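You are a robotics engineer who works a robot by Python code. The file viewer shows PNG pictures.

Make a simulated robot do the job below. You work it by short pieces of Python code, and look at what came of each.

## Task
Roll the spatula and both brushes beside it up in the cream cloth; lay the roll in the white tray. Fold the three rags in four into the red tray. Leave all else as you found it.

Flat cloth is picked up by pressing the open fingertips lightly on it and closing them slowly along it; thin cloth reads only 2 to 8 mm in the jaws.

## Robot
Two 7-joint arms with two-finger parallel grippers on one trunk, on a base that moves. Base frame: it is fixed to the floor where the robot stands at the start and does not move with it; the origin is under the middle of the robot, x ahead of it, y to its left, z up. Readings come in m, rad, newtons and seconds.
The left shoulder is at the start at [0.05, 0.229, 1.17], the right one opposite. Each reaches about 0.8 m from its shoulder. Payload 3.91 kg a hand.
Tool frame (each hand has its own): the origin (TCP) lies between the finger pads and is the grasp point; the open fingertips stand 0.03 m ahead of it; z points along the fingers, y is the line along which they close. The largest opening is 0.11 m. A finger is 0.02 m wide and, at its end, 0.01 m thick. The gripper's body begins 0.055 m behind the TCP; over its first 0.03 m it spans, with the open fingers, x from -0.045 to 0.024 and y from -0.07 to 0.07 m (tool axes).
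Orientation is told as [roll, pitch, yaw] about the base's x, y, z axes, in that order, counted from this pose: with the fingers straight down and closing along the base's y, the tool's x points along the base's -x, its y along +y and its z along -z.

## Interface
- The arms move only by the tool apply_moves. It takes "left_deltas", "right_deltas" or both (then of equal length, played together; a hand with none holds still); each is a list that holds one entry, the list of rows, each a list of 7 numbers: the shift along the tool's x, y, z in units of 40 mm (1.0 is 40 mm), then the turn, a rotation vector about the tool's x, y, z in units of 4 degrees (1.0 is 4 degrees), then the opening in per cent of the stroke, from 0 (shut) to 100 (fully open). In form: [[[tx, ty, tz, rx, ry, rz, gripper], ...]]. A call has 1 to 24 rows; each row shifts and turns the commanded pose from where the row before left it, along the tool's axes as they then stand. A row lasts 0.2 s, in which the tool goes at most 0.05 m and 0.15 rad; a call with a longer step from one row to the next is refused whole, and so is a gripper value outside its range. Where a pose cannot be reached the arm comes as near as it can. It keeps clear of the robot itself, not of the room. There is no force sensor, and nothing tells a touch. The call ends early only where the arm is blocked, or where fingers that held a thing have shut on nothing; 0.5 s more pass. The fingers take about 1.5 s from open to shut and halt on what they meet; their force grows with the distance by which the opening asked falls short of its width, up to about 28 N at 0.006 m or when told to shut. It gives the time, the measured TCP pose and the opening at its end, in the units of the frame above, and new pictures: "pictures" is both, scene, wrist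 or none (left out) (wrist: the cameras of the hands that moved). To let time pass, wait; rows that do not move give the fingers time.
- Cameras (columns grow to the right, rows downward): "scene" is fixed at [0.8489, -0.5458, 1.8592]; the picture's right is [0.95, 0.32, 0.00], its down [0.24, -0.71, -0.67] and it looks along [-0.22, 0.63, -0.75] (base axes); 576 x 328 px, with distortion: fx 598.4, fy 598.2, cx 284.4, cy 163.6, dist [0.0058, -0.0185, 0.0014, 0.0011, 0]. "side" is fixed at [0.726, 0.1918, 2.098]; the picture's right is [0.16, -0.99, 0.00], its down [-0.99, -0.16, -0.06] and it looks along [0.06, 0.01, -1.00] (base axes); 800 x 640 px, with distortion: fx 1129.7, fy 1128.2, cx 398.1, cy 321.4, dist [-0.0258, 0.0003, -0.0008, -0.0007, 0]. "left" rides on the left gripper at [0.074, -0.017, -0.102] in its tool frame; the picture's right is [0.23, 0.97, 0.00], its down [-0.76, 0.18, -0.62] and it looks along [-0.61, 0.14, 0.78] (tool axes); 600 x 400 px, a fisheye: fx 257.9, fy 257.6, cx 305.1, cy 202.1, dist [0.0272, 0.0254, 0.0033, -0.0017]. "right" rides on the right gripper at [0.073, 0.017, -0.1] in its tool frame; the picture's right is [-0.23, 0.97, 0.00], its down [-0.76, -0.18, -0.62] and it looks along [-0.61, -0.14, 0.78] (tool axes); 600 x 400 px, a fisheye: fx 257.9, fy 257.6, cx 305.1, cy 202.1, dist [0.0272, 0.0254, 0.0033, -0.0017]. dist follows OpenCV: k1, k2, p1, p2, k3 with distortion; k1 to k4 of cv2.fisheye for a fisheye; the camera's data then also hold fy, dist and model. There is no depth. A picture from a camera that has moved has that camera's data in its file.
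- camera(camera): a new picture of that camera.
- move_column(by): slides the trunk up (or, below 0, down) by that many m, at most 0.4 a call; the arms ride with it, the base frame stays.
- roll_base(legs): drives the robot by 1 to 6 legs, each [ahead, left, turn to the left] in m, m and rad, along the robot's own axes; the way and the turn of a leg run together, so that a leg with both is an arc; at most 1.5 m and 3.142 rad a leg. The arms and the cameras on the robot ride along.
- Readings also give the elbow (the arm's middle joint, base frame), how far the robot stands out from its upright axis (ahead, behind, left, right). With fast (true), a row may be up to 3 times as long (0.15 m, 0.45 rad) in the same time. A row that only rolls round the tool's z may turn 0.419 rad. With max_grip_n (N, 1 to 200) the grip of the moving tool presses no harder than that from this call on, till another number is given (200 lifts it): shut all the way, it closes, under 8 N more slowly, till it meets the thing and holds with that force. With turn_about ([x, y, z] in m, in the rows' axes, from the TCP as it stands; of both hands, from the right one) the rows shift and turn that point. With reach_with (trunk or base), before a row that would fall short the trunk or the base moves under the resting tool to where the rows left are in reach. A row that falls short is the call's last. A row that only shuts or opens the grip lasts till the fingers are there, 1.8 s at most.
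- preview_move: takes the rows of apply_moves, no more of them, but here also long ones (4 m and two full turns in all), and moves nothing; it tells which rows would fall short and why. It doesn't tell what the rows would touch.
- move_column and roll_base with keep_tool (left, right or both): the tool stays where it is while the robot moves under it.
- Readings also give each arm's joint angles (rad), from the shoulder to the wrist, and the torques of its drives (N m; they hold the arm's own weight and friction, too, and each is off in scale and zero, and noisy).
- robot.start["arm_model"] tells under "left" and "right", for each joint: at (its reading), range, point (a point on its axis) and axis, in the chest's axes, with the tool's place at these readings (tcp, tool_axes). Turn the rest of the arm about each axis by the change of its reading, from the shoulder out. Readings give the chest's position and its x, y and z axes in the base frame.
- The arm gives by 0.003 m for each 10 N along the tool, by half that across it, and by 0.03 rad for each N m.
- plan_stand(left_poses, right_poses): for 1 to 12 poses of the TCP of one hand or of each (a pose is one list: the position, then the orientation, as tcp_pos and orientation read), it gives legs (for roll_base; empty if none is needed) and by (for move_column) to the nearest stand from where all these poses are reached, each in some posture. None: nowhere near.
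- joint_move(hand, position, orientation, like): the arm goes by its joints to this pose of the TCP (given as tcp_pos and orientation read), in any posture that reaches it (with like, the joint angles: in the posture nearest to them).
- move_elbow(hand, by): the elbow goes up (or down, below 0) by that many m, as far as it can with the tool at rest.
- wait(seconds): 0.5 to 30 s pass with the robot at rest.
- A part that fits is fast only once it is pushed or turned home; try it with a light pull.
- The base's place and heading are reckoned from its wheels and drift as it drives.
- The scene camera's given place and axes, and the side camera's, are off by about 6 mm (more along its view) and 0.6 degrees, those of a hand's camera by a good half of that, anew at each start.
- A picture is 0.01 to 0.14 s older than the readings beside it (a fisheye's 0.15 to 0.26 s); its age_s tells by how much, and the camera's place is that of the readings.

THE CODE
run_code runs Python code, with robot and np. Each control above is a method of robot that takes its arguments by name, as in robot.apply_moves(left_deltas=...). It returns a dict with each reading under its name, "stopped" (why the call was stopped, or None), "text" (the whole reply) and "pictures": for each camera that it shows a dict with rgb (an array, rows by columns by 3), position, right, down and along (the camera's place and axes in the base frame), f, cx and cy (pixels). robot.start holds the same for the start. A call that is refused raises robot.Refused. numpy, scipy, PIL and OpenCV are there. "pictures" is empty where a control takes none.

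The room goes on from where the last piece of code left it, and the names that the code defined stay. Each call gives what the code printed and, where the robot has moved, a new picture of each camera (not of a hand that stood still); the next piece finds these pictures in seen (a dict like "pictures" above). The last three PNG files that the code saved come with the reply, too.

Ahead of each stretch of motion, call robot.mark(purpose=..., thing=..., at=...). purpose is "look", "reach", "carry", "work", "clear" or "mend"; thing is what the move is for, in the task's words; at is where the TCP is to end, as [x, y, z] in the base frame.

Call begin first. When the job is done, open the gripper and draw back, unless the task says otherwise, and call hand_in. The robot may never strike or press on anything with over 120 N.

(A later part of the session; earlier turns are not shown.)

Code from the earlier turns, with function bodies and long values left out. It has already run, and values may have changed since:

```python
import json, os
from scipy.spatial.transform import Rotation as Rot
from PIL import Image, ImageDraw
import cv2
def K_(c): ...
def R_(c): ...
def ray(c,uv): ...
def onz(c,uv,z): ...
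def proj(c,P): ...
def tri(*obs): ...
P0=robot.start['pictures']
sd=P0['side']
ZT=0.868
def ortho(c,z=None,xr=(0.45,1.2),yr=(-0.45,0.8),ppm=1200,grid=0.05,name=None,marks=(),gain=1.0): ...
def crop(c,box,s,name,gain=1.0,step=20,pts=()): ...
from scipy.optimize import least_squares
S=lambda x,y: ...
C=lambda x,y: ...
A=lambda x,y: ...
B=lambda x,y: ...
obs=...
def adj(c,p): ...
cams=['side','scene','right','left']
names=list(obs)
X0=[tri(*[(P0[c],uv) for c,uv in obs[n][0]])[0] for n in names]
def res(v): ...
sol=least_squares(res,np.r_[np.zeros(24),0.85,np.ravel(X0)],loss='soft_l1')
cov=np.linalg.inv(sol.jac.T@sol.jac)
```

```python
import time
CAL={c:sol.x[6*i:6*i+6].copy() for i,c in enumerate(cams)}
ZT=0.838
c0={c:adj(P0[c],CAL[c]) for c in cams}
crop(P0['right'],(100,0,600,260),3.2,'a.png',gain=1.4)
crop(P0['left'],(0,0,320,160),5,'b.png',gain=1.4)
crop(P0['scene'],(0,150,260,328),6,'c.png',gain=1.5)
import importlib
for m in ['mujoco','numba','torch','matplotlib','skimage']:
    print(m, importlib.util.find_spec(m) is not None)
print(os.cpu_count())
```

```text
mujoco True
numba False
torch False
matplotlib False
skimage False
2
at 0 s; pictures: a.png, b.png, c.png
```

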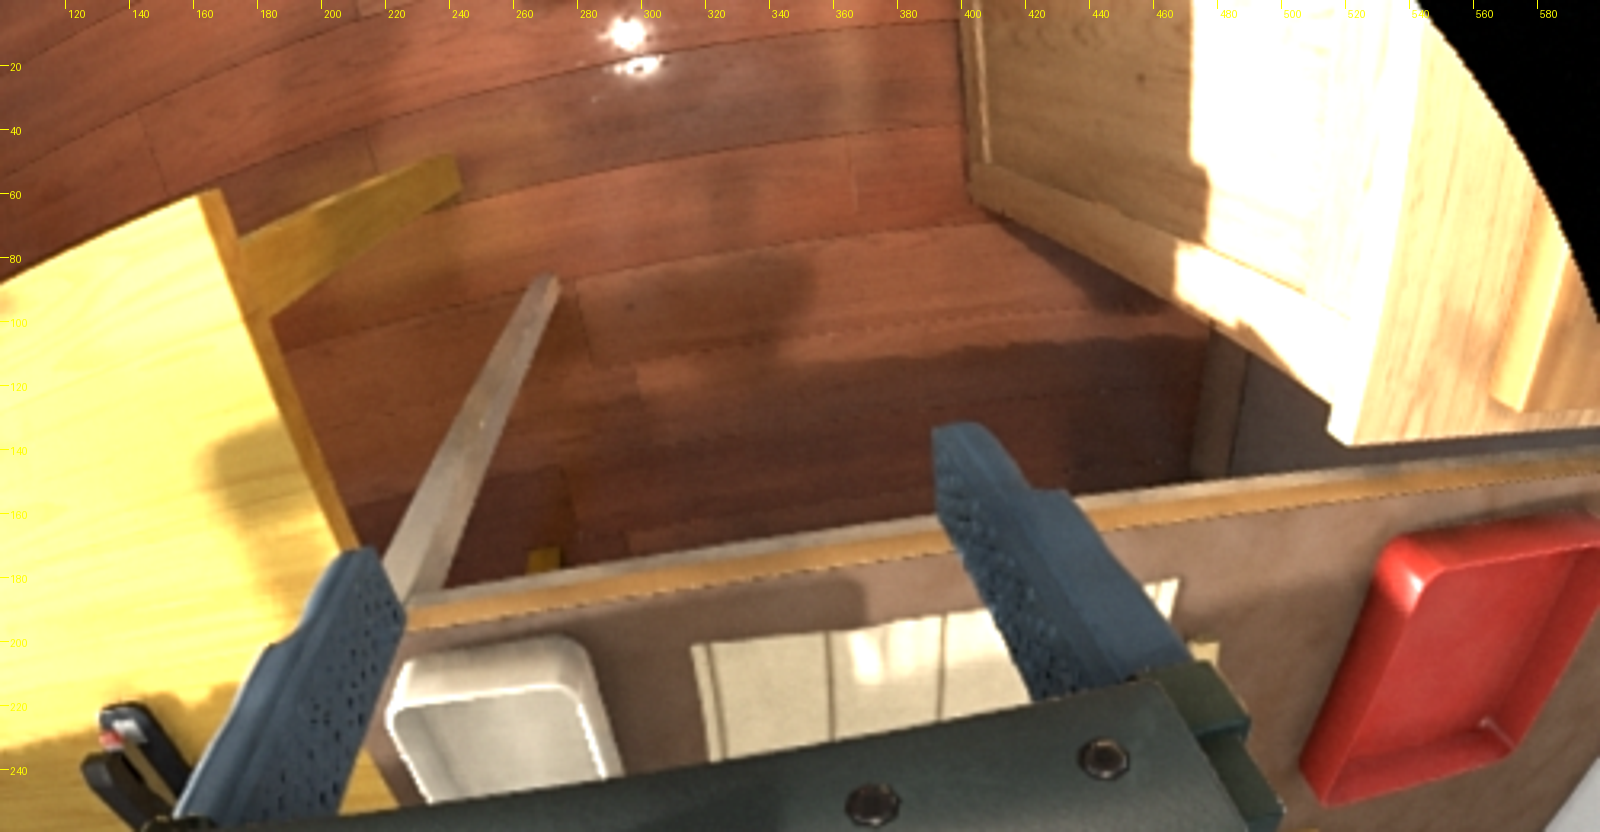

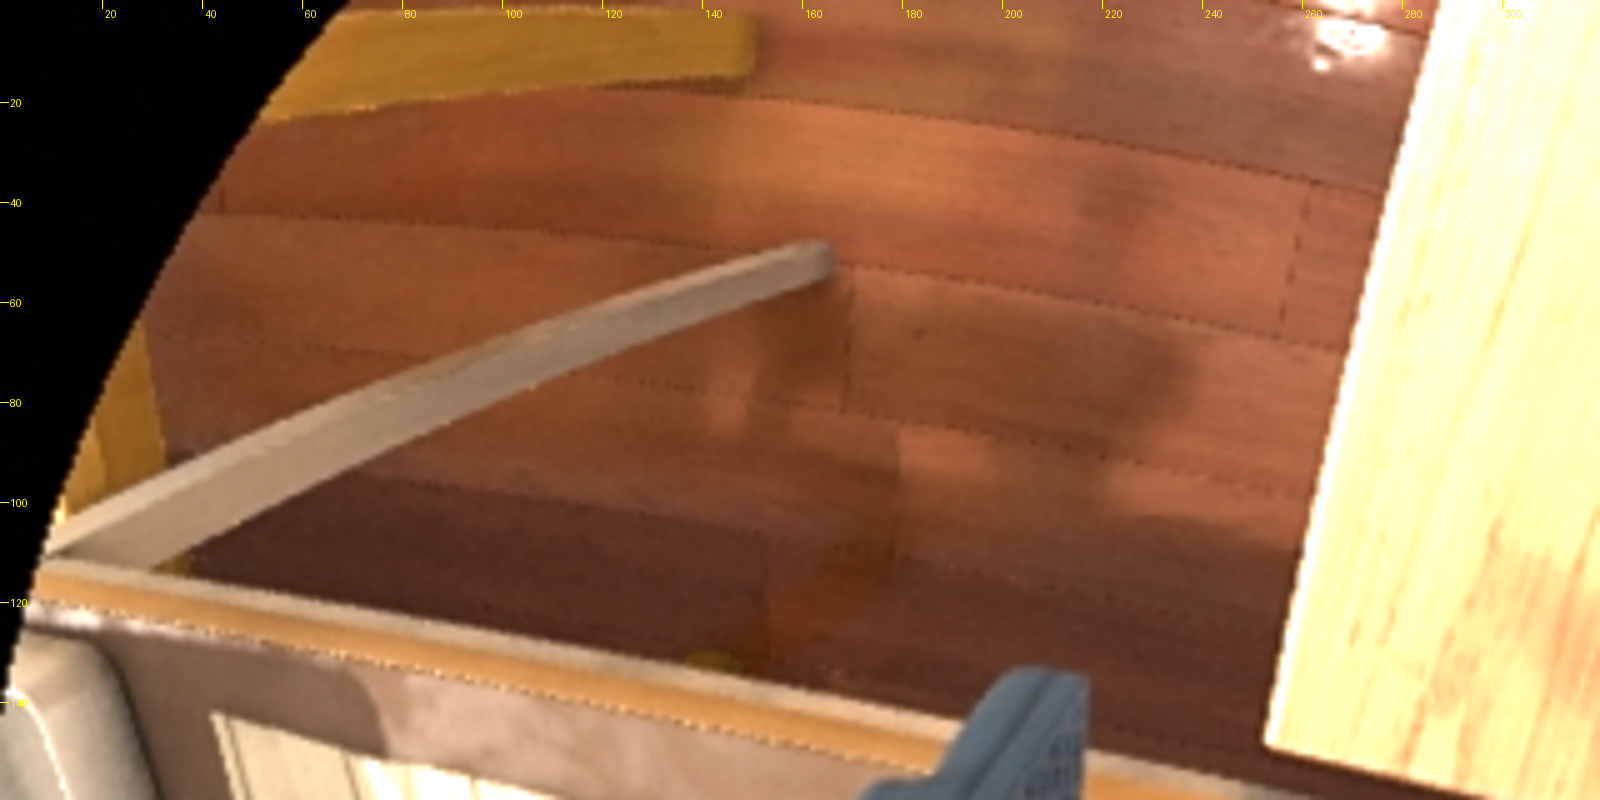

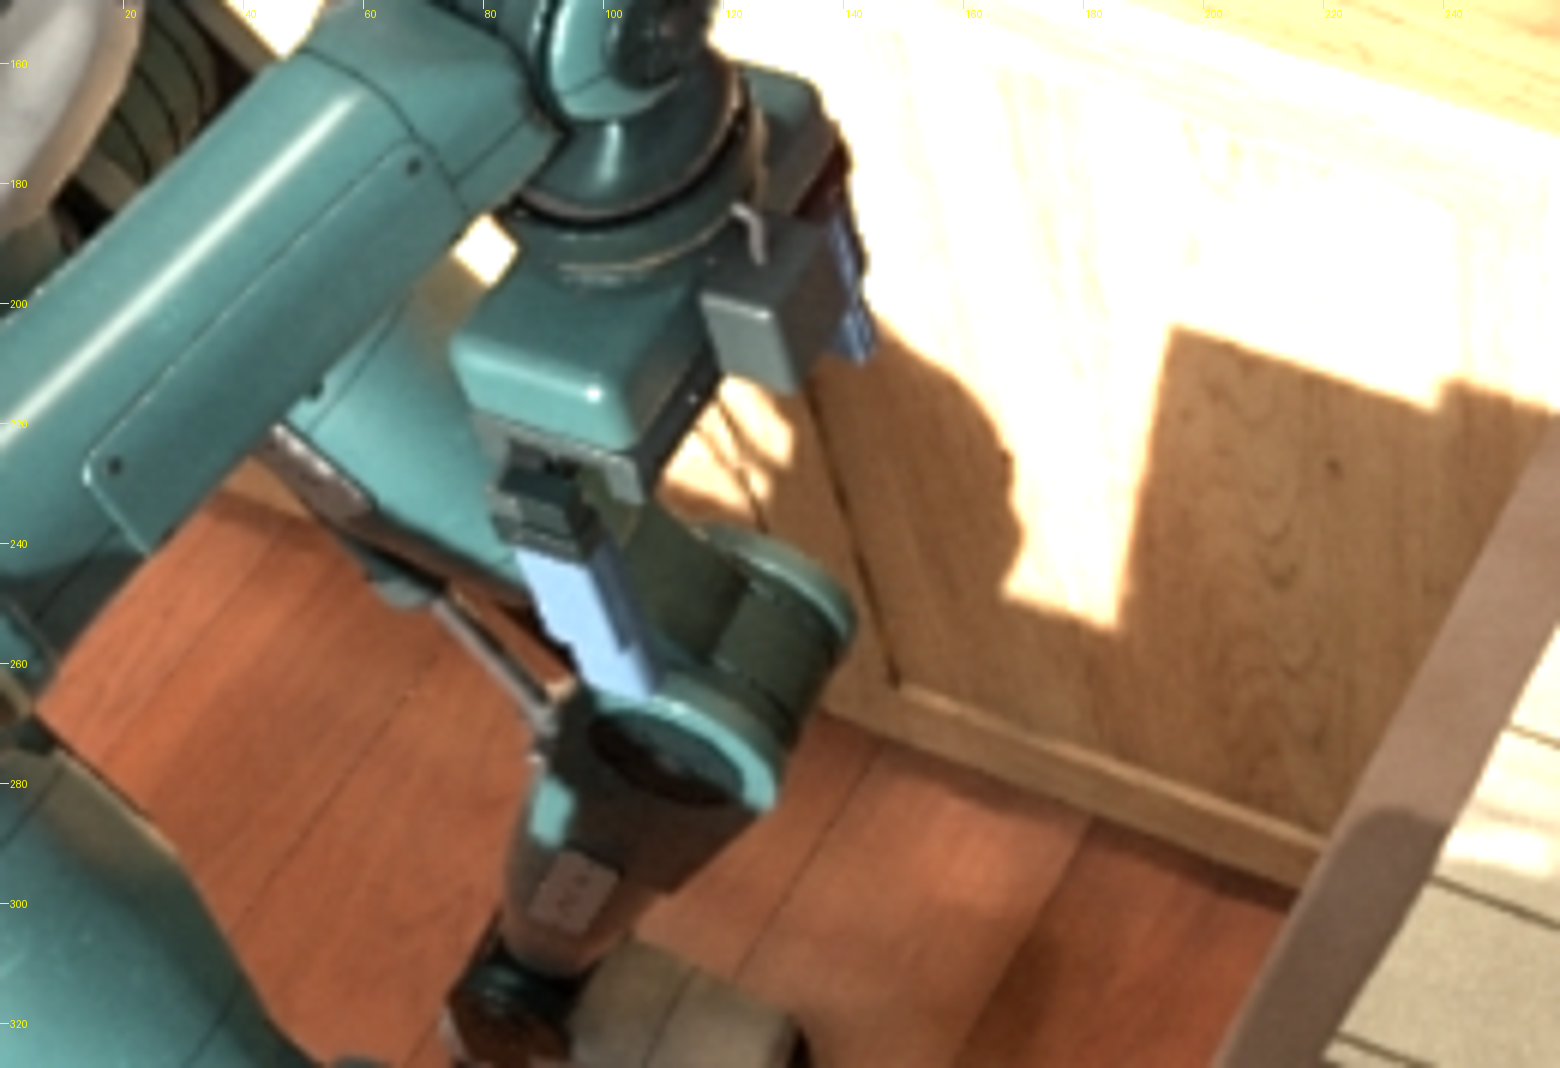

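```python
a=lambda x,y:(c0['right'],(100+x/3.2-.5,y/3.2-.5)); b=lambda x,y:(c0['left'],(x/5-.5,y/5-.5)); c=lambda x,y:(c0['scene'],(x/6-.5,150+y/6-.5))
print('brown leg foot',tri(a(558,285),b(833,255)), onz(*a(558,285),0))
print('yellow leg foot',tri(a(455,158),b(755,15)), onz(*a(455,158),0),onz(*a(463,192),0))
print('cabinet foot',onz(*a(972,205),0),onz(*c(825,712),0),onz(*c(1290,910),0))
for z in (0.6,0.65,0.7,0.75): print('yellow corner',z,onz(*a(200,192),z),onz(*a(335,540),z))
print('foot',onz(*c(795,1020),0.05),onz(*c(630,930),0.08),'knee',[onz(*c(855,610),z) for z in (0.4,0.45,0.5)])
print('bench front',onz(c0['scene'],(837/3,540/3),0.791),onz(c0['scene'],(90/3,315/3),0.791))
for P in [(536,80),(100,14)]: pass
print('tips left', proj(c0['scene'],[0.4385,0.3435-0.06,1.0185])*3, 'right',proj(c0['scene'],[0.4106,-0.0885-0.06,1.0241])*3,proj(c0['scene'],[0.4106,-0.0885+0.06,1.0241])*3)
for poses in ([[0.92,0.26,0.87,0,0,0]],[[1.05,0.26,0.87,0,0,0]],[[0.92,0.26,0.87,0,-0.5,0]]):
    r=robot.plan_stand(left_poses=poses); print(poses,r['text'])
ortho(c0['side'],name='o1.png',yr=(-0.3,0.75),xr=(0.5,1.2),ppm=1500,gain=1.3)
```

```text
brown leg foot (array([ 0.5641, -0.2632,  0.0184]), [0.007762782617224345, 0.007762782617224354]) [ 0.5758 -0.2676  0.    ]
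yellow leg foot (array([ 0.3562, -0.3426,  0.0328]), [0.0077628865438761204, 0.007762886543875895]) [ 0.3647 -0.3517  0.    ] [ 0.4127 -0.3556  0.    ]
cabinet foot [0.5739 0.3202 0.    ] [-0.0083  0.3593  0.    ] [ 0.3055  0.3302 -0.    ]
yellow corner 0.6 [ 0.3078 -0.3831  0.6   ] [ 0.5979 -0.4014  0.6   ]
yellow corner 0.65 [ 0.3103 -0.3547  0.65  ] [ 0.5741 -0.3714  0.65  ]
yellow corner 0.7 [ 0.3127 -0.3263  0.7   ] [ 0.5504 -0.3413  0.7   ]
yellow corner 0.75 [ 0.3151 -0.2979  0.75  ] [ 0.5266 -0.3112  0.75  ]
foot [0.0926 0.1568 0.05  ] [-0.0054  0.1628  0.08  ] knee [array([0.1636, 0.2181, 0.4   ]), array([0.1873, 0.1916, 0.45  ]), array([0.2109, 0.1652, 0.5   ])]
bench front [0.5549 0.29   0.791 ] [-0.1378  0.3156  0.791 ]
tips left [674.3022 291.5756] right [313.0829 783.3345] [419.8137 615.8725]
[[0.92, 0.26, 0.87, 0, 0, 0]] legs: [[0.225, 0.0, 0.0], [0.0, 0.0, -1.047]]
by: -0.1
[[1.05, 0.26, 0.87, 0, 0, 0]] legs: None
by: None
[[0.92, 0.26, 0.87, 0, -0.5, 0]] legs: [[0.225, 0.0, 0.0], [0.0, 0.0, -0.524]]
by: 0.0
at 0 s; pictures: scene, side, o1.png
```

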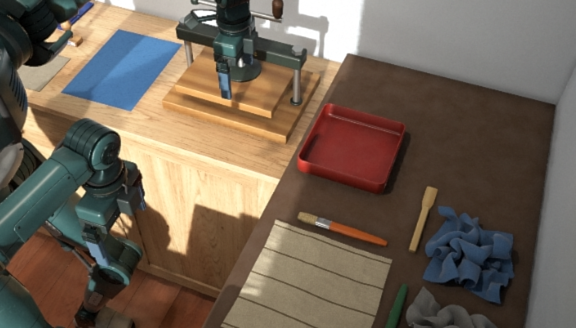

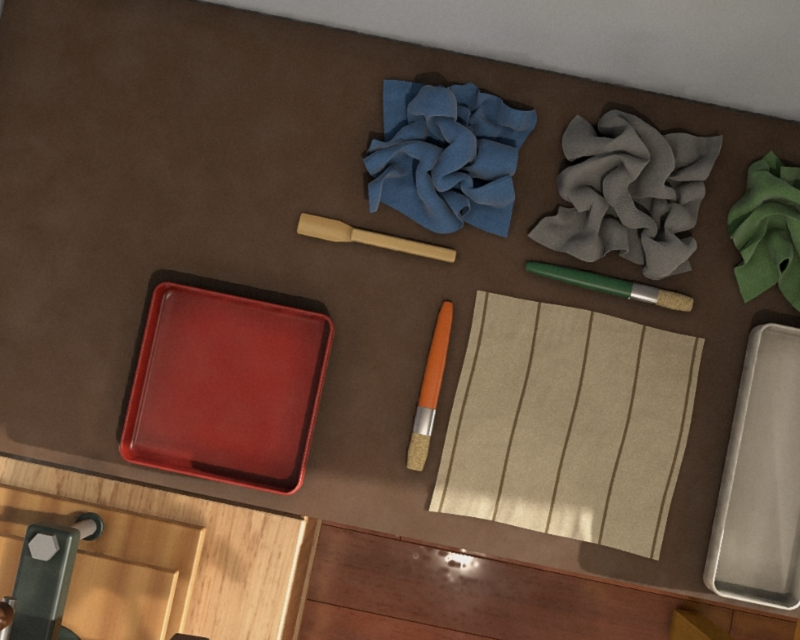

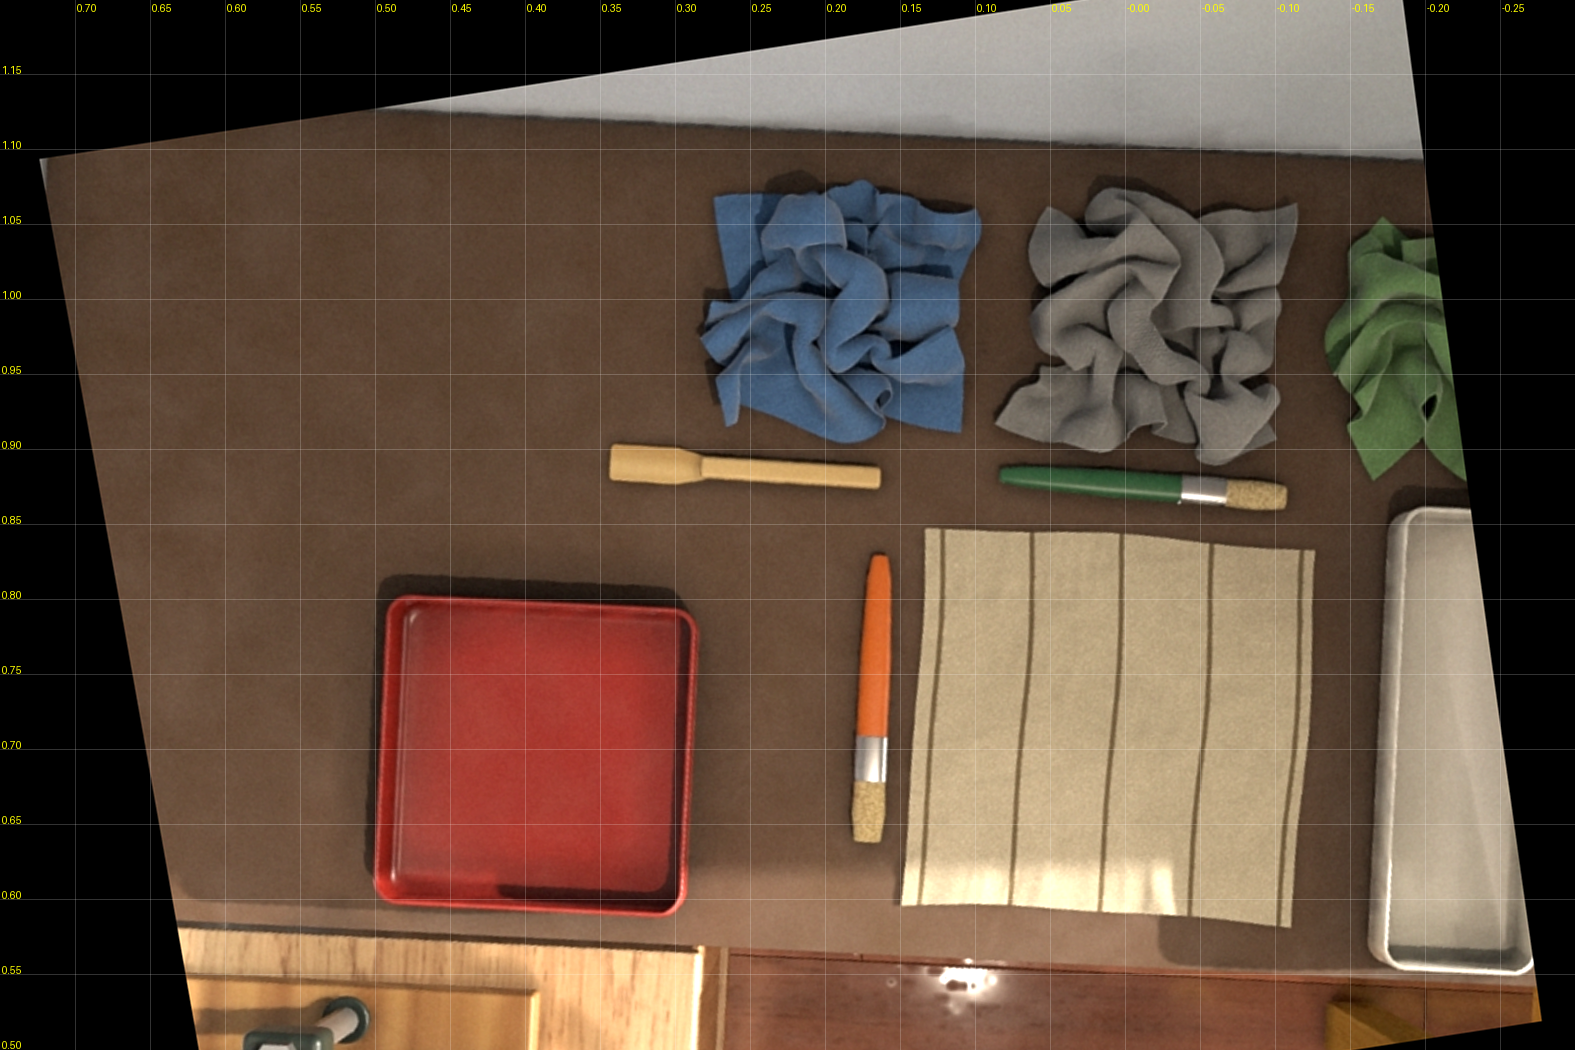

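```python
crop(P0['left'],(400,0,600,400),3,'a.png',gain=1.3)
crop(P0['scene'],(150,0,340,120),7,'b.png',gain=1.2)
crop(P0['side'],(0,500,200,640),6,'c.png',gain=1.3)
```

```text
at 0 s; pictures: a.png, b.png, c.png
```

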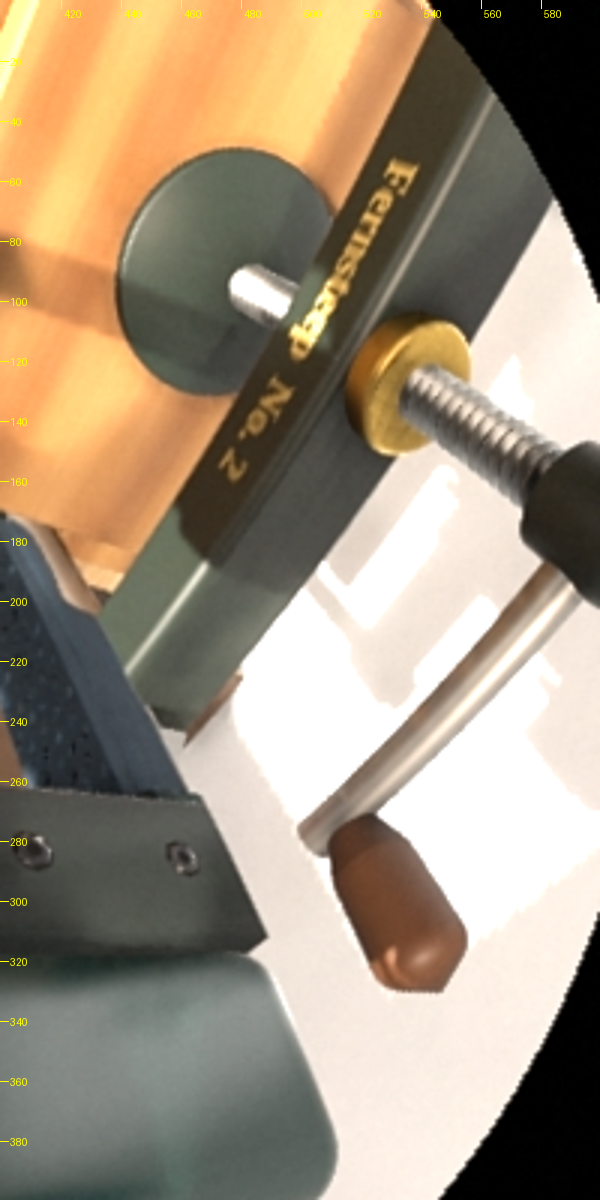

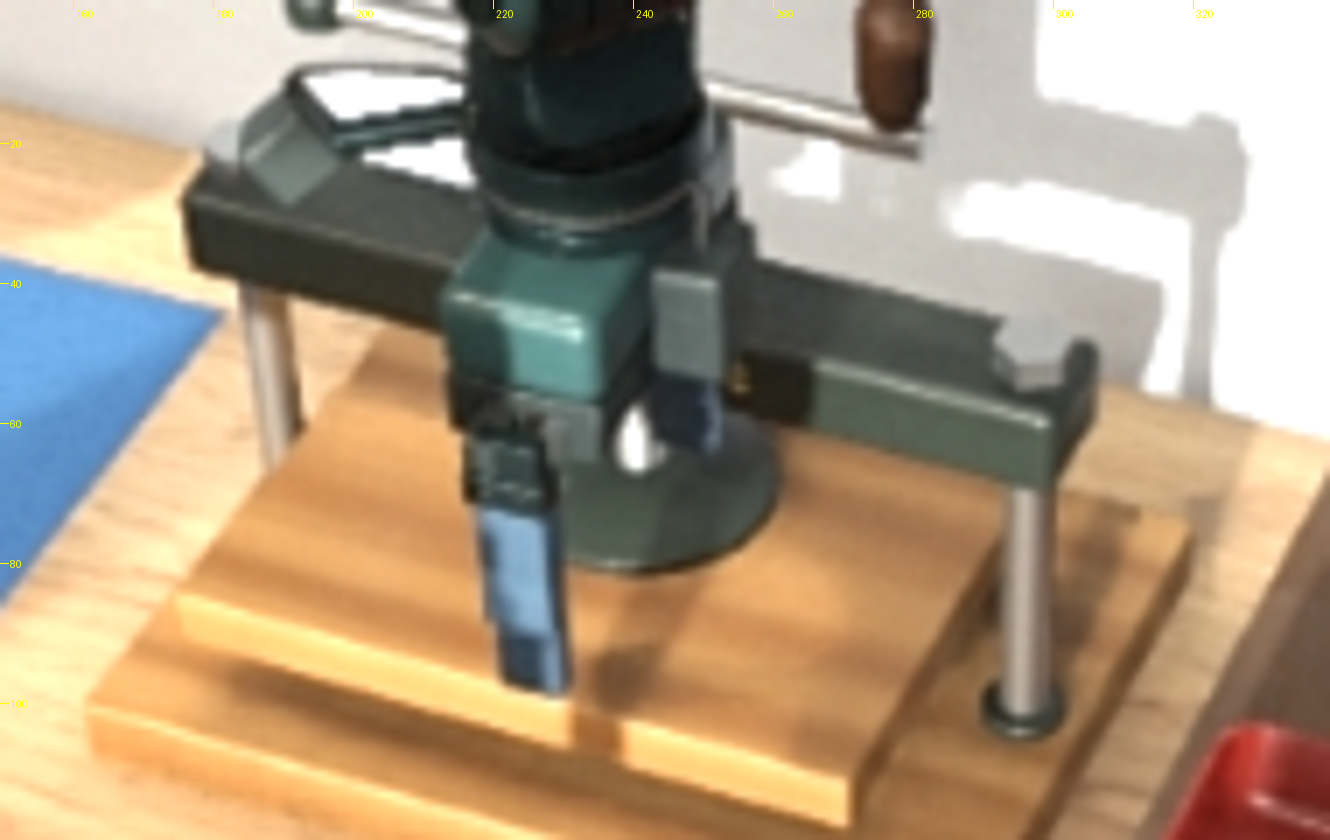

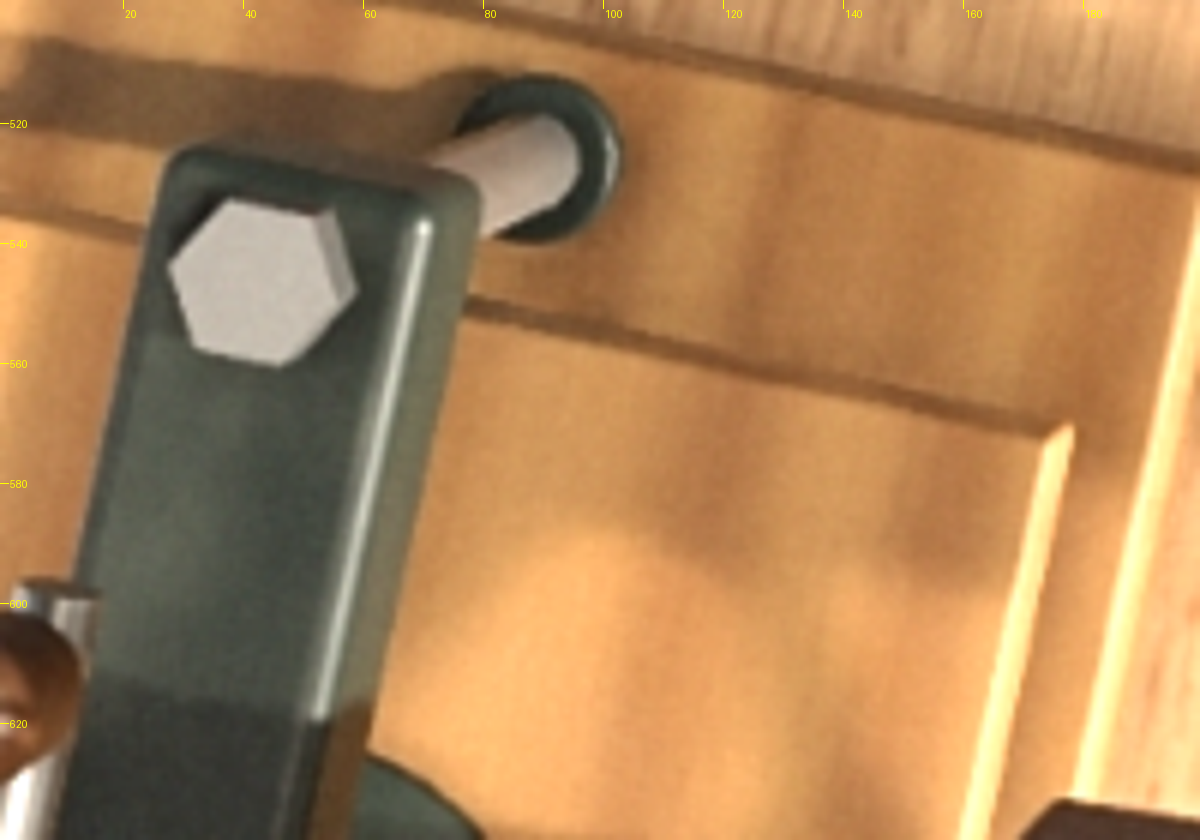

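```python
print('rod end',tri((c0['scene'],(281,20)),(c0['left'],(503,281)),(c0['side'],(9,598))))
p,_=tri((c0['scene'],(277,17)),(c0['left'],(517,278)))
print('knob base',p)
for z in (1.08,1.10,1.11,1.12,1.13,1.14): print(z,proj(c0['left'],[p[0],p[1],z]))
print('bolt',tri((c0['scene'],(297,48)),(c0['side'],(42,546))))
AM=robot.start['arm_model']
def fk(hand,q):
    m=AM[hand]; Rm=np.eye(3); t=np.zeros(3); pts=[];axs=[]
    for i in range(7):
        ax=Rm@np.array(m['axis'][i]); pt=Rm@np.array(m['point'][i])+t; pts.append(pt); axs.append(ax)
        Ri=Rot.from_rotvec(ax/np.linalg.norm(ax)*(q[i]-m['at'][i])).as_matrix()
        Rm=Ri@Rm; t=Ri@(t-pt)+pt
    return Rm@np.array(m['tcp'])+t, Rm@np.array(m['tool_axes']).T, np.array(pts), np.array(axs)
R0=np.diag([-1.,1,-1])
def ori(rpy): return Rot.from_euler('xyz',rpy).as_matrix()@R0
def rpy_(Rm): return Rot.from_matrix(Rm@R0).as_euler('xyz')
print(fk('right',robot.start['right_joint angles'])[:2], ori(robot.start['right_orientation']))
def ik(hand,p,Rm,q0,chest=(0,0,1.17),it=100,w=0.0):
    q=np.array(q0,float); rg=np.array(AM[hand]['range']); p=np.array(p)-chest
    for k in range(it):
        t,Rc,pts,axs=fk(hand,q)
        e=np.r_[p-t,0.3*Rot.from_matrix(Rm@Rc.T).as_rotvec()]
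        if np.linalg.norm(e)<2e-4: break
        J=np.vstack([np.cross(axs,t-pts).T,0.3*axs.T])
        dq=J.T@np.linalg.solve(J@J.T+1e-3*np.eye(6),e)
        dq*=min(1,0.2/np.abs(dq).max())
        q=np.clip(q+dq,rg[:,0]+.02,rg[:,1]-.02)
    return q,np.linalg.norm(e),pts[3]+chest
for bx in (0.28,0.33):
  for cz in (1.17,1.25):
    for P,o in (([0.885,0.23,0.87],[0,0,-1.57]),([0.93,0.26,0.87],[0,0,0]),([0.93,0.26,0.87],[0,-0.4,0]),([0.62,0.15,0.87],[0,0,0]),([0.7,0.39,0.9],[0,0,0])):
        print(bx,cz,P,o,ik('left',P,ori(o),AM['left']['at'],chest=(bx,0,cz)))
```

```text
rod end (array([0.4806, 0.5205, 1.0618]), [0.001978258769682934, 0.0022455837005668656, 0.002183252138548058])
knob base [0.4696 0.519  1.068 ]
1.08 [524.0095 290.3711]
1.1 [536.3083 312.8142]
1.11 [542.6114 324.8165]
1.12 [548.993  337.3418]
1.13 [555.4317 350.3866]
1.14 [561.9026 363.942 ]
bolt (array([0.5183, 0.5213, 0.9925]), [0.0005707663144883064, 0.0005707663144883014])
(array([ 0.4102, -0.0885, -0.116 ]), array([[-1.    ,  0.0066,  0.0043],
       [ 0.0067,  1.    ,  0.0041],
       [-0.0043,  0.0041, -1.    ]])) [[-1.     0.007  0.005]
 [ 0.007  1.     0.005]
 [-0.005  0.005 -1.   ]]
0.28 1.17 [0.885, 0.23, 0.87] [0, 0, -1.57] (array([ 1.4218,  0.4456, -1.6789,  0.9078,  1.5699, -1.3522, -1.1005]), np.float64(5.3540150440050234e-05), array([0.6147, 0.3447, 1.1251]))
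0.28 1.17 [0.93, 0.26, 0.87] [0, 0, 0] (array([ 1.3983,  0.1637, -1.6482,  0.2305,  1.6345, -1.3805,  0.0673]), np.float64(0.00019382122277019481), array([0.6342, 0.2599, 1.1154]))
0.28 1.17 [0.93, 0.26, 0.87] [0, -0.4, 0] (array([ 1.3972,  0.5932, -1.6872,  1.0973,  1.3035, -0.976 ,  0.6152]), np.float64(0.00014077756615590872), array([0.5937, 0.3858, 1.1214]))
0.28 1.17 [0.62, 0.15, 0.87] [0, 0, 0] (array([ 1.4273,  0.7896, -1.8149,  2.1712,  1.2861, -1.3471,  1.4262]), np.float64(8.08285198831613e-06), array([0.5589, 0.4355, 1.1321]))
0.28 1.17 [0.7, 0.39, 0.9] [0, 0, 0] (array([ 1.5029,  1.2783, -1.7442,  1.7977,  1.4964, -1.3429,  0.5296]), np.float64(0.00018089999634487492), array([0.4377, 0.5201, 1.1592]))
0.28 1.25 [0.885, 0.23, 0.87] [0, 0, -1.57] (array([ 1.2856,  0.3439, -1.703 ,  0.7017,  1.568 , -1.2188, -1.1938]), np.float64(6.552876235094092e-05), array([0.6157, 0.3149, 1.1635]))
0.28 1.25 [0.93, 0.26, 0.87] [0, 0, 0] (array([ 1.2666,  0.1133, -1.6485,  0.1311,  1.6403, -1.2288,  0.0189]), np.float64(0.016124734725063802), array([0.6255, 0.2443, 1.1556]))
0.28 1.25 [0.93, 0.26, 0.87] [0, -0.4, 0] (array([ 1.2593,  0.4993, -1.7095,  0.9122,  1.2952, -0.8248,  0.5672]), np.float64(8.193332587230732e-05), array([0.5972, 0.3601, 1.1611]))
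0.28 1.25 [0.62, 0.15, 0.87] [0, 0, 0] (array([ 1.2681,  0.7344, -1.8954,  2.0317,  1.1097, -1.2197,  1.4181]), np.float64(1.9945122587059952e-05), array([0.5598, 0.4227, 1.1716]))
0.28 1.25 [0.7, 0.39, 0.9] [0, 0, 0] (array([ 1.3588,  1.2009, -1.8186,  1.6939,  1.4291, -1.1401,  0.5337]), np.float64(1.653714617333287e-05), array([0.4562, 0.511 , 1.2178]))
0.33 1.17 [0.885, 0.23, 0.87] [0, 0, -1.57] (array([ 1.4346,  0.6155, -1.7062,  1.2587,  1.5288, -1.3331, -0.9142]), np.float64(0.00015853594601508418), array([0.6417, 0.3918, 1.1314]))
0.33 1.17 [0.93, 0.26, 0.87] [0, 0, 0] (array([ 1.4283,  0.516 , -1.6936,  0.9439,  1.5828, -1.3415,  0.4342]), np.float64(0.00017384344705292896), array([0.6562, 0.3647, 1.1279]))
0.33 1.17 [0.93, 0.26, 0.87] [0, -0.4, 0] (array([ 1.4093,  0.743 , -1.7215,  1.397 ,  1.2016, -0.9957,  0.7969]), np.float64(0.00016316714321582346), array([0.618 , 0.4241, 1.1282]))
0.33 1.17 [0.62, 0.15, 0.87] [0, 0, 0] (array([ 1.3989,  0.8213, -1.8436,  2.3385,  1.2034, -1.3723,  1.5702]), np.float64(0.00013136629936276678), array([0.601 , 0.4428, 1.1262]))
0.33 1.17 [0.7, 0.39, 0.9] [0, 0, 0] (array([ 1.503 ,  1.4218, -1.7639,  1.9859,  1.4542, -1.3372,  0.5787]), np.float64(0.00019252488100842012), array([0.445 , 0.5326, 1.1618]))
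0.33 1.25 [0.885, 0.23, 0.87] [0, 0, -1.57] (array([ 1.3047,  0.5397, -1.7522,  1.1099,  1.5   , -1.186 , -0.9651]), np.float64(4.05102189874963e-05), array([0.6453, 0.3714, 1.174 ]))
0.33 1.25 [0.93, 0.26, 0.87] [0, 0, 0] (array([ 1.2877,  0.4171, -1.7088,  0.7468,  1.5767, -1.2094,  0.3466]), np.float64(0.00011130462703274009), array([0.659 , 0.3365, 1.166 ]))
0.33 1.25 [0.93, 0.26, 0.87] [0, -0.4, 0] (array([ 1.2727,  0.6621, -1.7605,  1.2438,  1.143 , -0.8403,  0.8031]), np.float64(2.848886203864703e-05), array([0.6241, 0.4041, 1.1711]))
0.33 1.25 [0.62, 0.15, 0.87] [0, 0, 0] (array([ 1.226 ,  0.7703, -1.9319,  2.1862,  0.9953, -1.2543,  1.5569]), np.float64(1.0308326741381803e-05), array([0.5992, 0.4314, 1.1638]))
0.33 1.25 [0.7, 0.39, 0.9] [0, 0, 0] (array([ 1.3544,  1.3343, -1.8551,  1.8804,  1.355 , -1.1188,  0.6032]), np.float64(0.00019942775814186687), array([0.4679, 0.5258, 1.2249]))
at 0 s; pictures: none, as the robot has not moved
```

```python
for x in (0.75,0.8,0.85,0.9,0.95,1.0,1.05):
    r=robot.plan_stand(left_poses=[[x,0.2,0.87,0,0,-1.57]],right_poses=[[x,-0.2,0.87,0,0,-1.57]]); print(x,r['legs'],r['by'])
for x in (-0.3,-0.6):
    r=robot.plan_stand(left_poses=[[x,0.1,1.0,0,0,0]],right_poses=[[x,-0.1,1.0,0,0,0]]); print(x,r['legs'],r['by'])
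def ony(c,uv,y):
    d=ray(c,uv); o=c['position']; return o+d*(y-o[1])/d[1]
for uv in [(24,150),(27,110),(15,65),(20,180),(36,160),(142,252),(128,280)]:
    print(uv,[ony(c0['scene'],uv,y) for y in (0,0.1,0.18)])
crop(P0['scene'],(0,0,150,230),5,'a.png',gain=1.6)
```

```text
0.75 [[0.225, 0.0, 0.0]] 0.0
0.8 [[0.225, 0.0, 0.0]] -0.1
0.85 [[0.225, 0.0, 0.0]] -0.1
0.9 None None
0.95 None None
1.0 None None
1.05 None None
-0.3 [] 0.0
-0.6 [[-0.225, -0.075, 0.0]] 0.1
(24, 150) [array([0.1626, 0.    , 1.0481]), array([0.0373, 0.1   , 0.9016]), array([-0.063 ,  0.18  ,  0.7843])]
(27, 110) [array([0.2117, 0.    , 1.1637]), array([0.0953, 0.1   , 1.0382]), array([0.0023, 0.18  , 0.9378])]
(15, 65) [array([0.2268, 0.    , 1.2632]), array([0.1131, 0.1   , 1.1559]), array([0.0222, 0.18  , 1.07  ])]
(20, 180) [array([0.1142, 0.    , 0.9436]), array([-0.0199,  0.1   ,  0.7781]), array([-0.1272,  0.18  ,  0.6456])]
(36, 160) [array([ 0.1809, -0.    ,  1.0274]), array([0.059 , 0.1   , 0.8772]), array([-0.0386,  0.18  ,  0.7569])]
(142, 252) [array([0.3583, 0.    , 0.8094]), array([0.2686, 0.1   , 0.6195]), array([0.1968, 0.18  , 0.4675])]
(128, 280) [array([0.2947, 0.    , 0.6628]), array([0.1935, 0.1   , 0.4461]), array([0.1125, 0.18  , 0.2728])]
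at 0 s; pictures: scene, side, a.png
```

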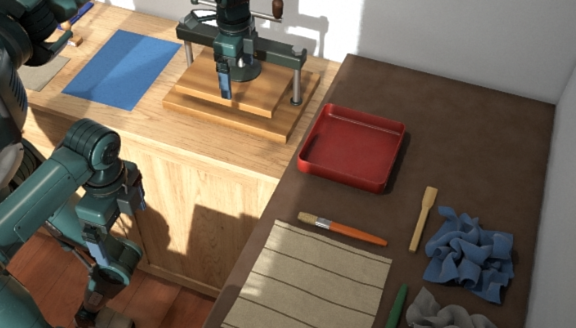

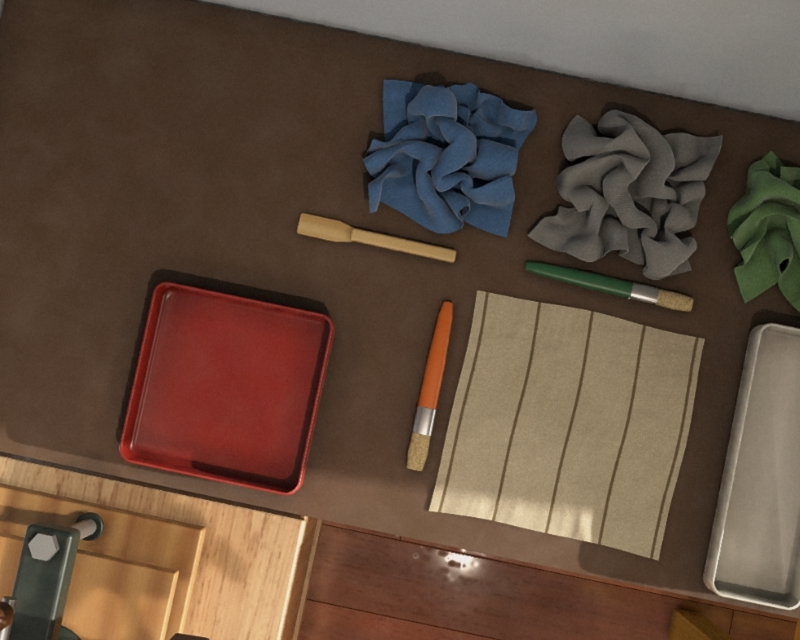

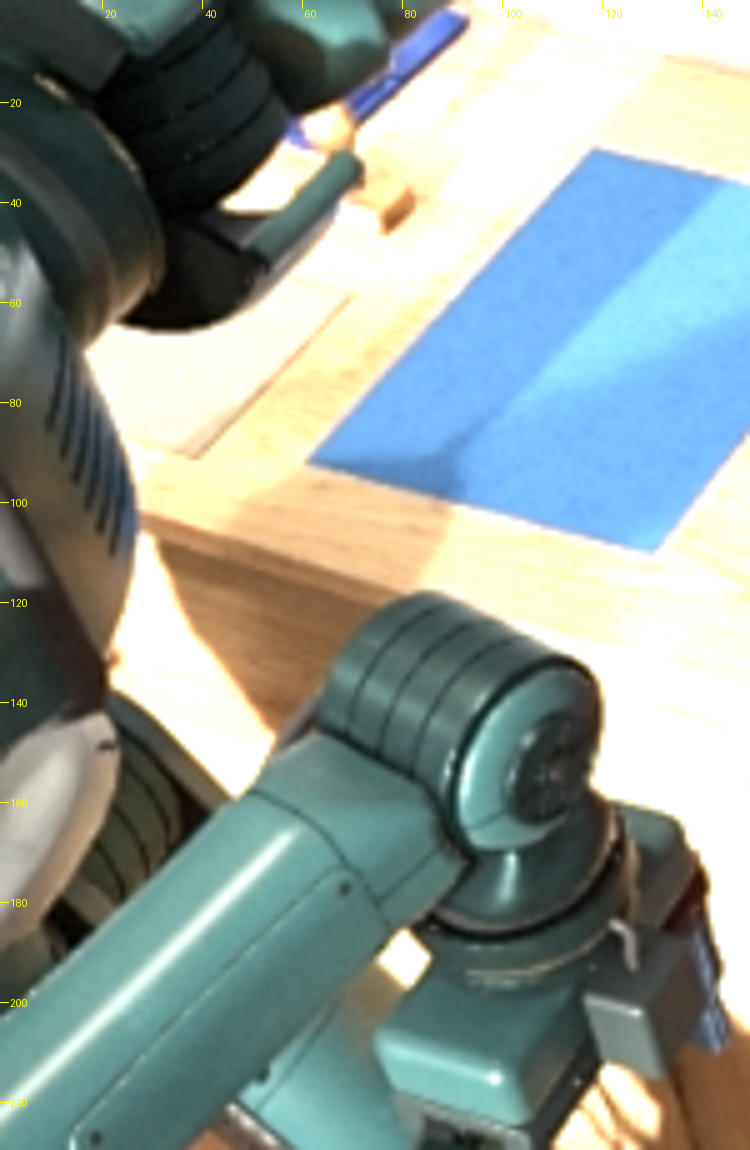

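```python
from scipy.spatial.transform import Slerp
ST={'r':robot.start}; CMD={}; LOG=[]
def meas(h,r=None):
    r=r or ST['r']; return np.array(r[h+'_tcp_pos']),ori(r[h+'_orientation'])
def sync(h,g=None):
    p,Rm=meas(h); CMD[h]=[p,Rm,CMD[h][2] if g is None else g]
for h in ('left','right'): sync(h,0.11)
def Y(yaw,tx=0,ty=0):
    # fingers down, turned by yaw (deg); then leaned about base x and base y (deg)
    return (Rot.from_euler('y',ty,degrees=True)*Rot.from_euler('x',tx,degrees=True)).as_matrix()@ori([0,0,np.radians(yaw)])
def ang(A,B): return np.linalg.norm(Rot.from_matrix(A.T@B).as_rotvec())
def slerp(A,B,t): return A@Rot.from_rotvec(t*Rot.from_matrix(A.T@B).as_rotvec()).as_matrix()
def bez(P,t):
    P=[np.array(p,float) for p in P]
    while len(P)>1: P=[(1-t)*a+t*b for a,b in zip(P[:-1],P[1:])]
    return P[0]
class Plan:
    def __init__(s,*hands): s.h=hands; s.P={h:[tuple(CMD[h])] for h in hands}
    def cur(s,h): return s.P[h][-1]
    def fn(s,F,v=0.04,w=0.13,n=None,ease=0.0):
        ts=np.linspace(0,1,101); S={h:[F[h](t) for t in ts] for h in F}
        c=np.max([[max(np.linalg.norm(b[0]-a[0])/v,ang(a[1],b[1])/w) for a,b in zip(S[h][:-1],S[h][1:])] for h in F],axis=0)+1e-6
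        if ease: c=c*(1+ease*(np.exp(-ts[1:]/0.12)+np.exp(-(1-ts[:-1])/0.12)))
        cs=np.r_[0,np.cumsum(c)]; n=n or max(1,int(np.ceil(cs[-1]-1e-3)))
        for k in range(1,n+1):
            t=np.interp(cs[-1]*k/n,cs,ts)
            for h in s.h: s.P[h].append(F[h](t) if h in F else s.P[h][-1])
        return s
    def to(s,v=0.04,w=0.13,n=None,ease=0.0,**tg):
        F={}
        for h,d in tg.items():
            p0,Ra,g0=s.cur(h); p1=np.array(d.get('p',p0),float)+np.array(d.get('d',(0,0,0))); Rb=d.get('R',Ra); g1=d.get('g',g0); via=d.get('via',[]); t0,t1=d.get('rt',(0,1)); u0,u1=d.get('gt',(0,1))
            F[h]=(lambda t,p0=p0,Ra=Ra,g0=g0,p1=p1,Rb=Rb,g1=g1,via=via,t0=t0,t1=t1,u0=u0,u1=u1:(bez([p0]+list(via)+[p1],t),slerp(Ra,Rb,np.clip((t-t0)/(t1-t0),0,1)),g0+(g1-g0)*np.clip((t-u0)/(u1-u0),0,1)))
        return s.fn(F,v,w,n,ease)
    def rows(s):
        out={}
        for h in s.h:
            L=[]
            for a,b in zip(s.P[h][:-1],s.P[h][1:]):
                L.append([float(x) for x in np.r_[a[1].T@(b[0]-a[0])/0.04,np.degrees(Rot.from_matrix(a[1].T@b[1]).as_rotvec())/4,np.clip(b[2]/0.11*100,0,100)]])
            out[h]=L
        return out
    def preview(s):
        R=s.rows(); n=len(R[s.h[0]]); k=int(np.ceil(n/24))
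        q=Plan(*s.h); idx=list(range(0,n,k))+[n]
        for h in s.h: q.P[h]=[s.P[h][i] for i in idx]
        r=robot.preview_move(**{h+'_deltas':[L] for h,L in q.rows().items()}); print(n,'rows; preview (every %d):'%k,r['text']); return r
    def run(s,pictures='none',**kw):
        R=s.rows(); n=len(R[s.h[0]]); k=int(np.ceil(n/24)); cuts=np.linspace(0,n,k+1).round().astype(int)
        for a,b in zip(cuts[:-1],cuts[1:]):
            r=robot.apply_moves(pictures=pictures if b==n else 'none',**{h+'_deltas':[R[h][a:b]] for h in s.h},**kw); ST['r']=r; LOG.append(r)
            for h in s.h: CMD[h]=list(s.P[h][b])
            if r['stopped']:
                print('STOPPED',r['text'])
                for h in s.h: sync(h)
                raise RuntimeError('stopped')
        show(*s.h); return r
def show(*hs):
    r=ST['r']
    for h in hs or ('left','right'):
        p,Rm=meas(h)
        print('t%.1f'%r['t'],h,'tcp',p,'err mm',np.round((p-CMD[h][0])*1000,1),'ang %.3f'%ang(Rm,CMD[h][1]),'w',r[h+'_width'],'elbow',r[h+'_elbow'],'tq',r[h+'_joint torques'][:4],'q',r[h+'_joint angles'],'chest z',r['chest position'][2])
pl=Plan('left').to(left=dict(p=[0.54,0.26,1.0],R=Y(-92),g=0.05)); pl.preview()
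pl=Plan('right').to(right=dict(p=[0.53,-0.02,1.0],R=Y(-94),g=0.05)); pl.preview()
q,e,el=ik('right',[0.53,-0.02,1.0],Y(86),[1.6,0.3,-1.5,1.1,1.7,-1.5,-0.9]); print(q,e,el); qflip=q
print(ik('left',[0.54,0.26,1.0],Y(-92),AM['left']['at']))
```

```text
13 rows; preview (every 1): every row is in reach
13 rows; preview (every 1): every row is in reach
[ 1.6324  0.1854 -1.6035  1.2133  1.635  -1.5721 -0.4741] 1.0741916019305755e-05 [ 0.3578 -0.2665  1.1883]
(array([ 1.6364,  0.7525, -1.6096,  1.4057,  1.6169, -1.5844, -0.9531]), np.float64(9.77188115002366e-05), array([0.2894, 0.4263, 1.185 ]))
at 0 s; pictures: scene, side
```

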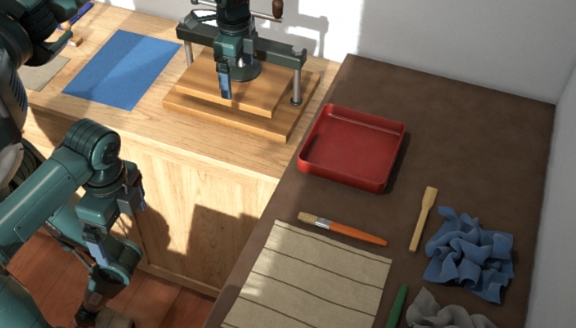

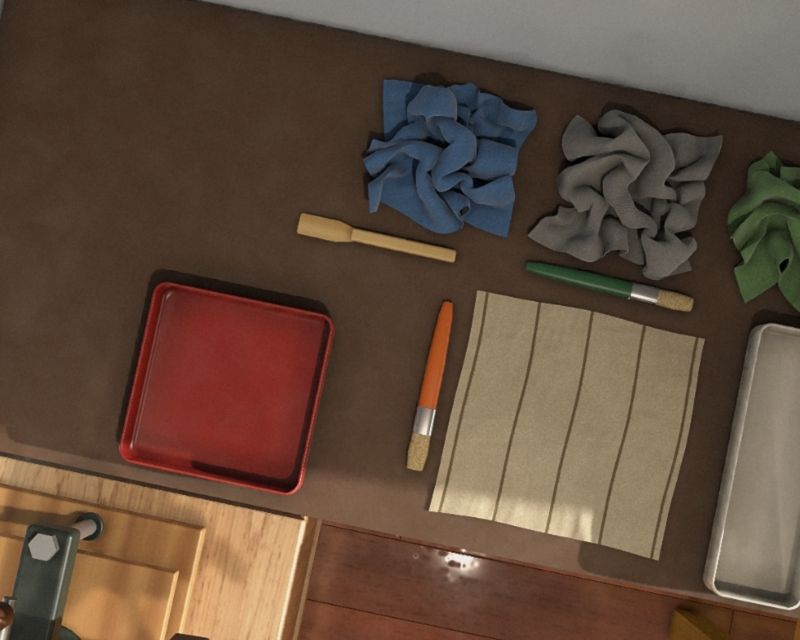

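```python
robot.mark(purpose='reach',thing='spatula and green brush',at=[0.86,0.25,1.0])
pl=Plan('left','right').to(left=dict(p=[0.54,0.25,1.01],R=Y(-92),g=0.05),right=dict(p=[0.53,-0.02,1.01],R=Y(-94),g=0.05),w=0.14)
r=pl.run()
print(r['stands out'])
el=np.array(r['left_elbow'])
if el[1]<0.45 and el[2]>1.16:
    r=robot.roll_base(legs=[[0.32,-0.01,0.0]]); ST['r']=r; print(r['text'])
    sync('left'); sync('right')
```

```text
t3.0 left tcp [0.5394 0.2502 1.01  ] err mm [-0.6  0.2  0. ] ang 0.005 w 0.0496 elbow [0.293, 0.4219, 1.1871] tq [13.36, -0.82, 5.25, -1.01] q [1.641, 0.737, -1.587, 1.41, 1.618, -1.606, -0.932] chest z 1.1709
t3.0 right tcp [ 0.5297 -0.0201  1.0097] err mm [-0.3 -0.1 -0.3] ang 0.004 w 0.0496 elbow [0.357, -0.2659, 1.1951] tq [14.46, 1.83, 5.62, -0.08] q [1.653, 0.183, -1.607, 1.208, -1.487, 1.583, -0.478] chest z 1.1709
[0.6, 0.3, 0.48, 0.33]
t: 5.4
left_tcp_pos: [0.863, 0.2408, 1.0098]
left_orientation: [0.0, -0.002, -1.607]
left_width: 0.0496
left_joint angles: [1.641, 0.735, -1.587, 1.407, 1.618, -1.607, -0.934]
left_joint torques: [13.86, 0.35, 5.46, -1.08, 0.03, -0.17, -0.03]
left_elbow: [0.616, 0.4129, 1.1869]
right_tcp_pos: [0.8528, -0.0291, 1.01]
right_orientation: [-0.002, -0.002, -1.637]
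right_width: 0.0496
right_joint angles: [1.653, 0.183, -1.606, 1.208, -1.487, 1.583, -0.48]
right_joint torques: [14.26, 1.5, 5.65, -0.32, -0.11, 0.07, 0.06]
right_elbow: [0.6799, -0.2748, 1.196]
trunk travel left (down, up): [-0.391, 0.112]
robot x, y, heading: [0.3233, -0.0104, -0.004]
stands out: [0.6, 0.3, 0.48, 0.33]
chest position: [0.3229, -0.0089, 1.171]
chest axes: [[1.0, -0.0005, -0.0003], [0.0005, 1.0, -0.0001], [0.0003, 0.0001, 1.0]]
at 5 s; pictures: scene, right, left, side
```

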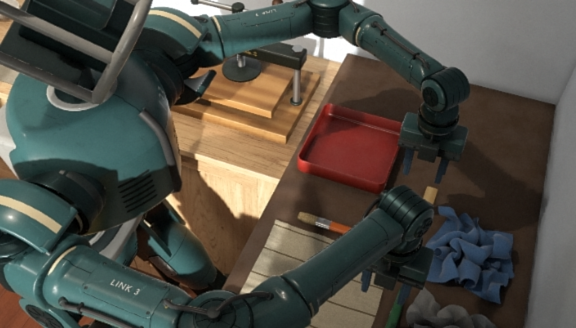

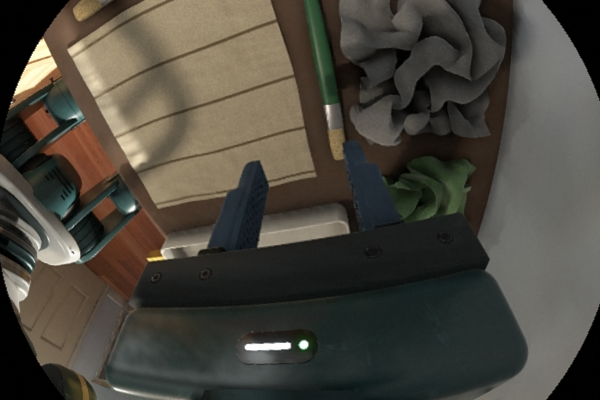

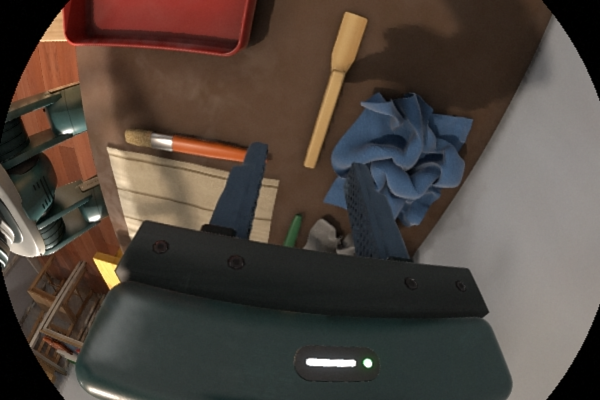

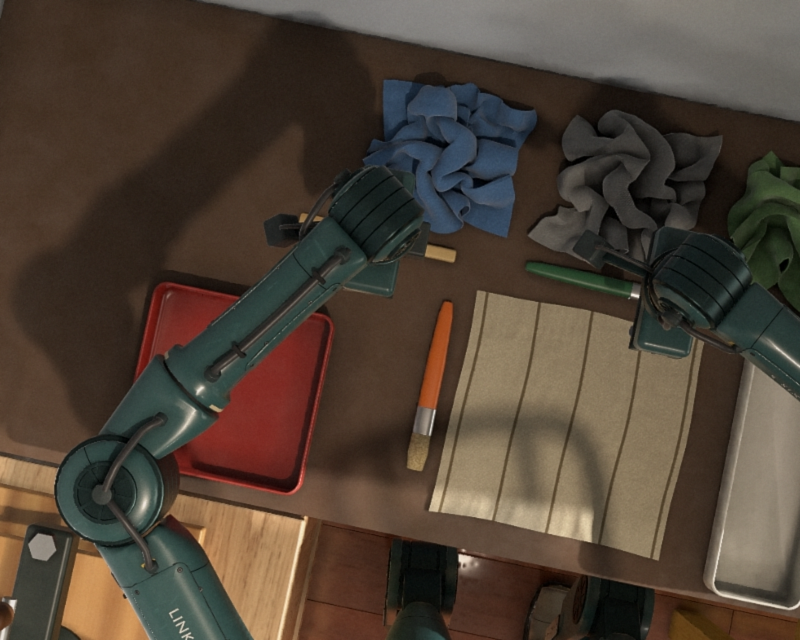

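```python
P1={k:dict(v) for k,v in seen.items()}
crop(P1['right'],(40,0,440,270),4,'a.png',gain=1.7)
crop(P1['left'],(80,0,480,270),4,'b.png',gain=1.6)
print({k:(v['position'],v['age_s']) for k,v in P1.items()})
```

```text
{'scene': (array([ 0.8489, -0.5458,  1.8592]), 0.096), 'right': (array([0.8756, 0.0427, 1.1105]), 0.229), 'left': (array([0.8492, 0.3153, 1.1113]), 0.169), 'side': (array([0.726 , 0.1918, 2.098 ]), 0.091)}
at 5 s; pictures: a.png, b.png
```

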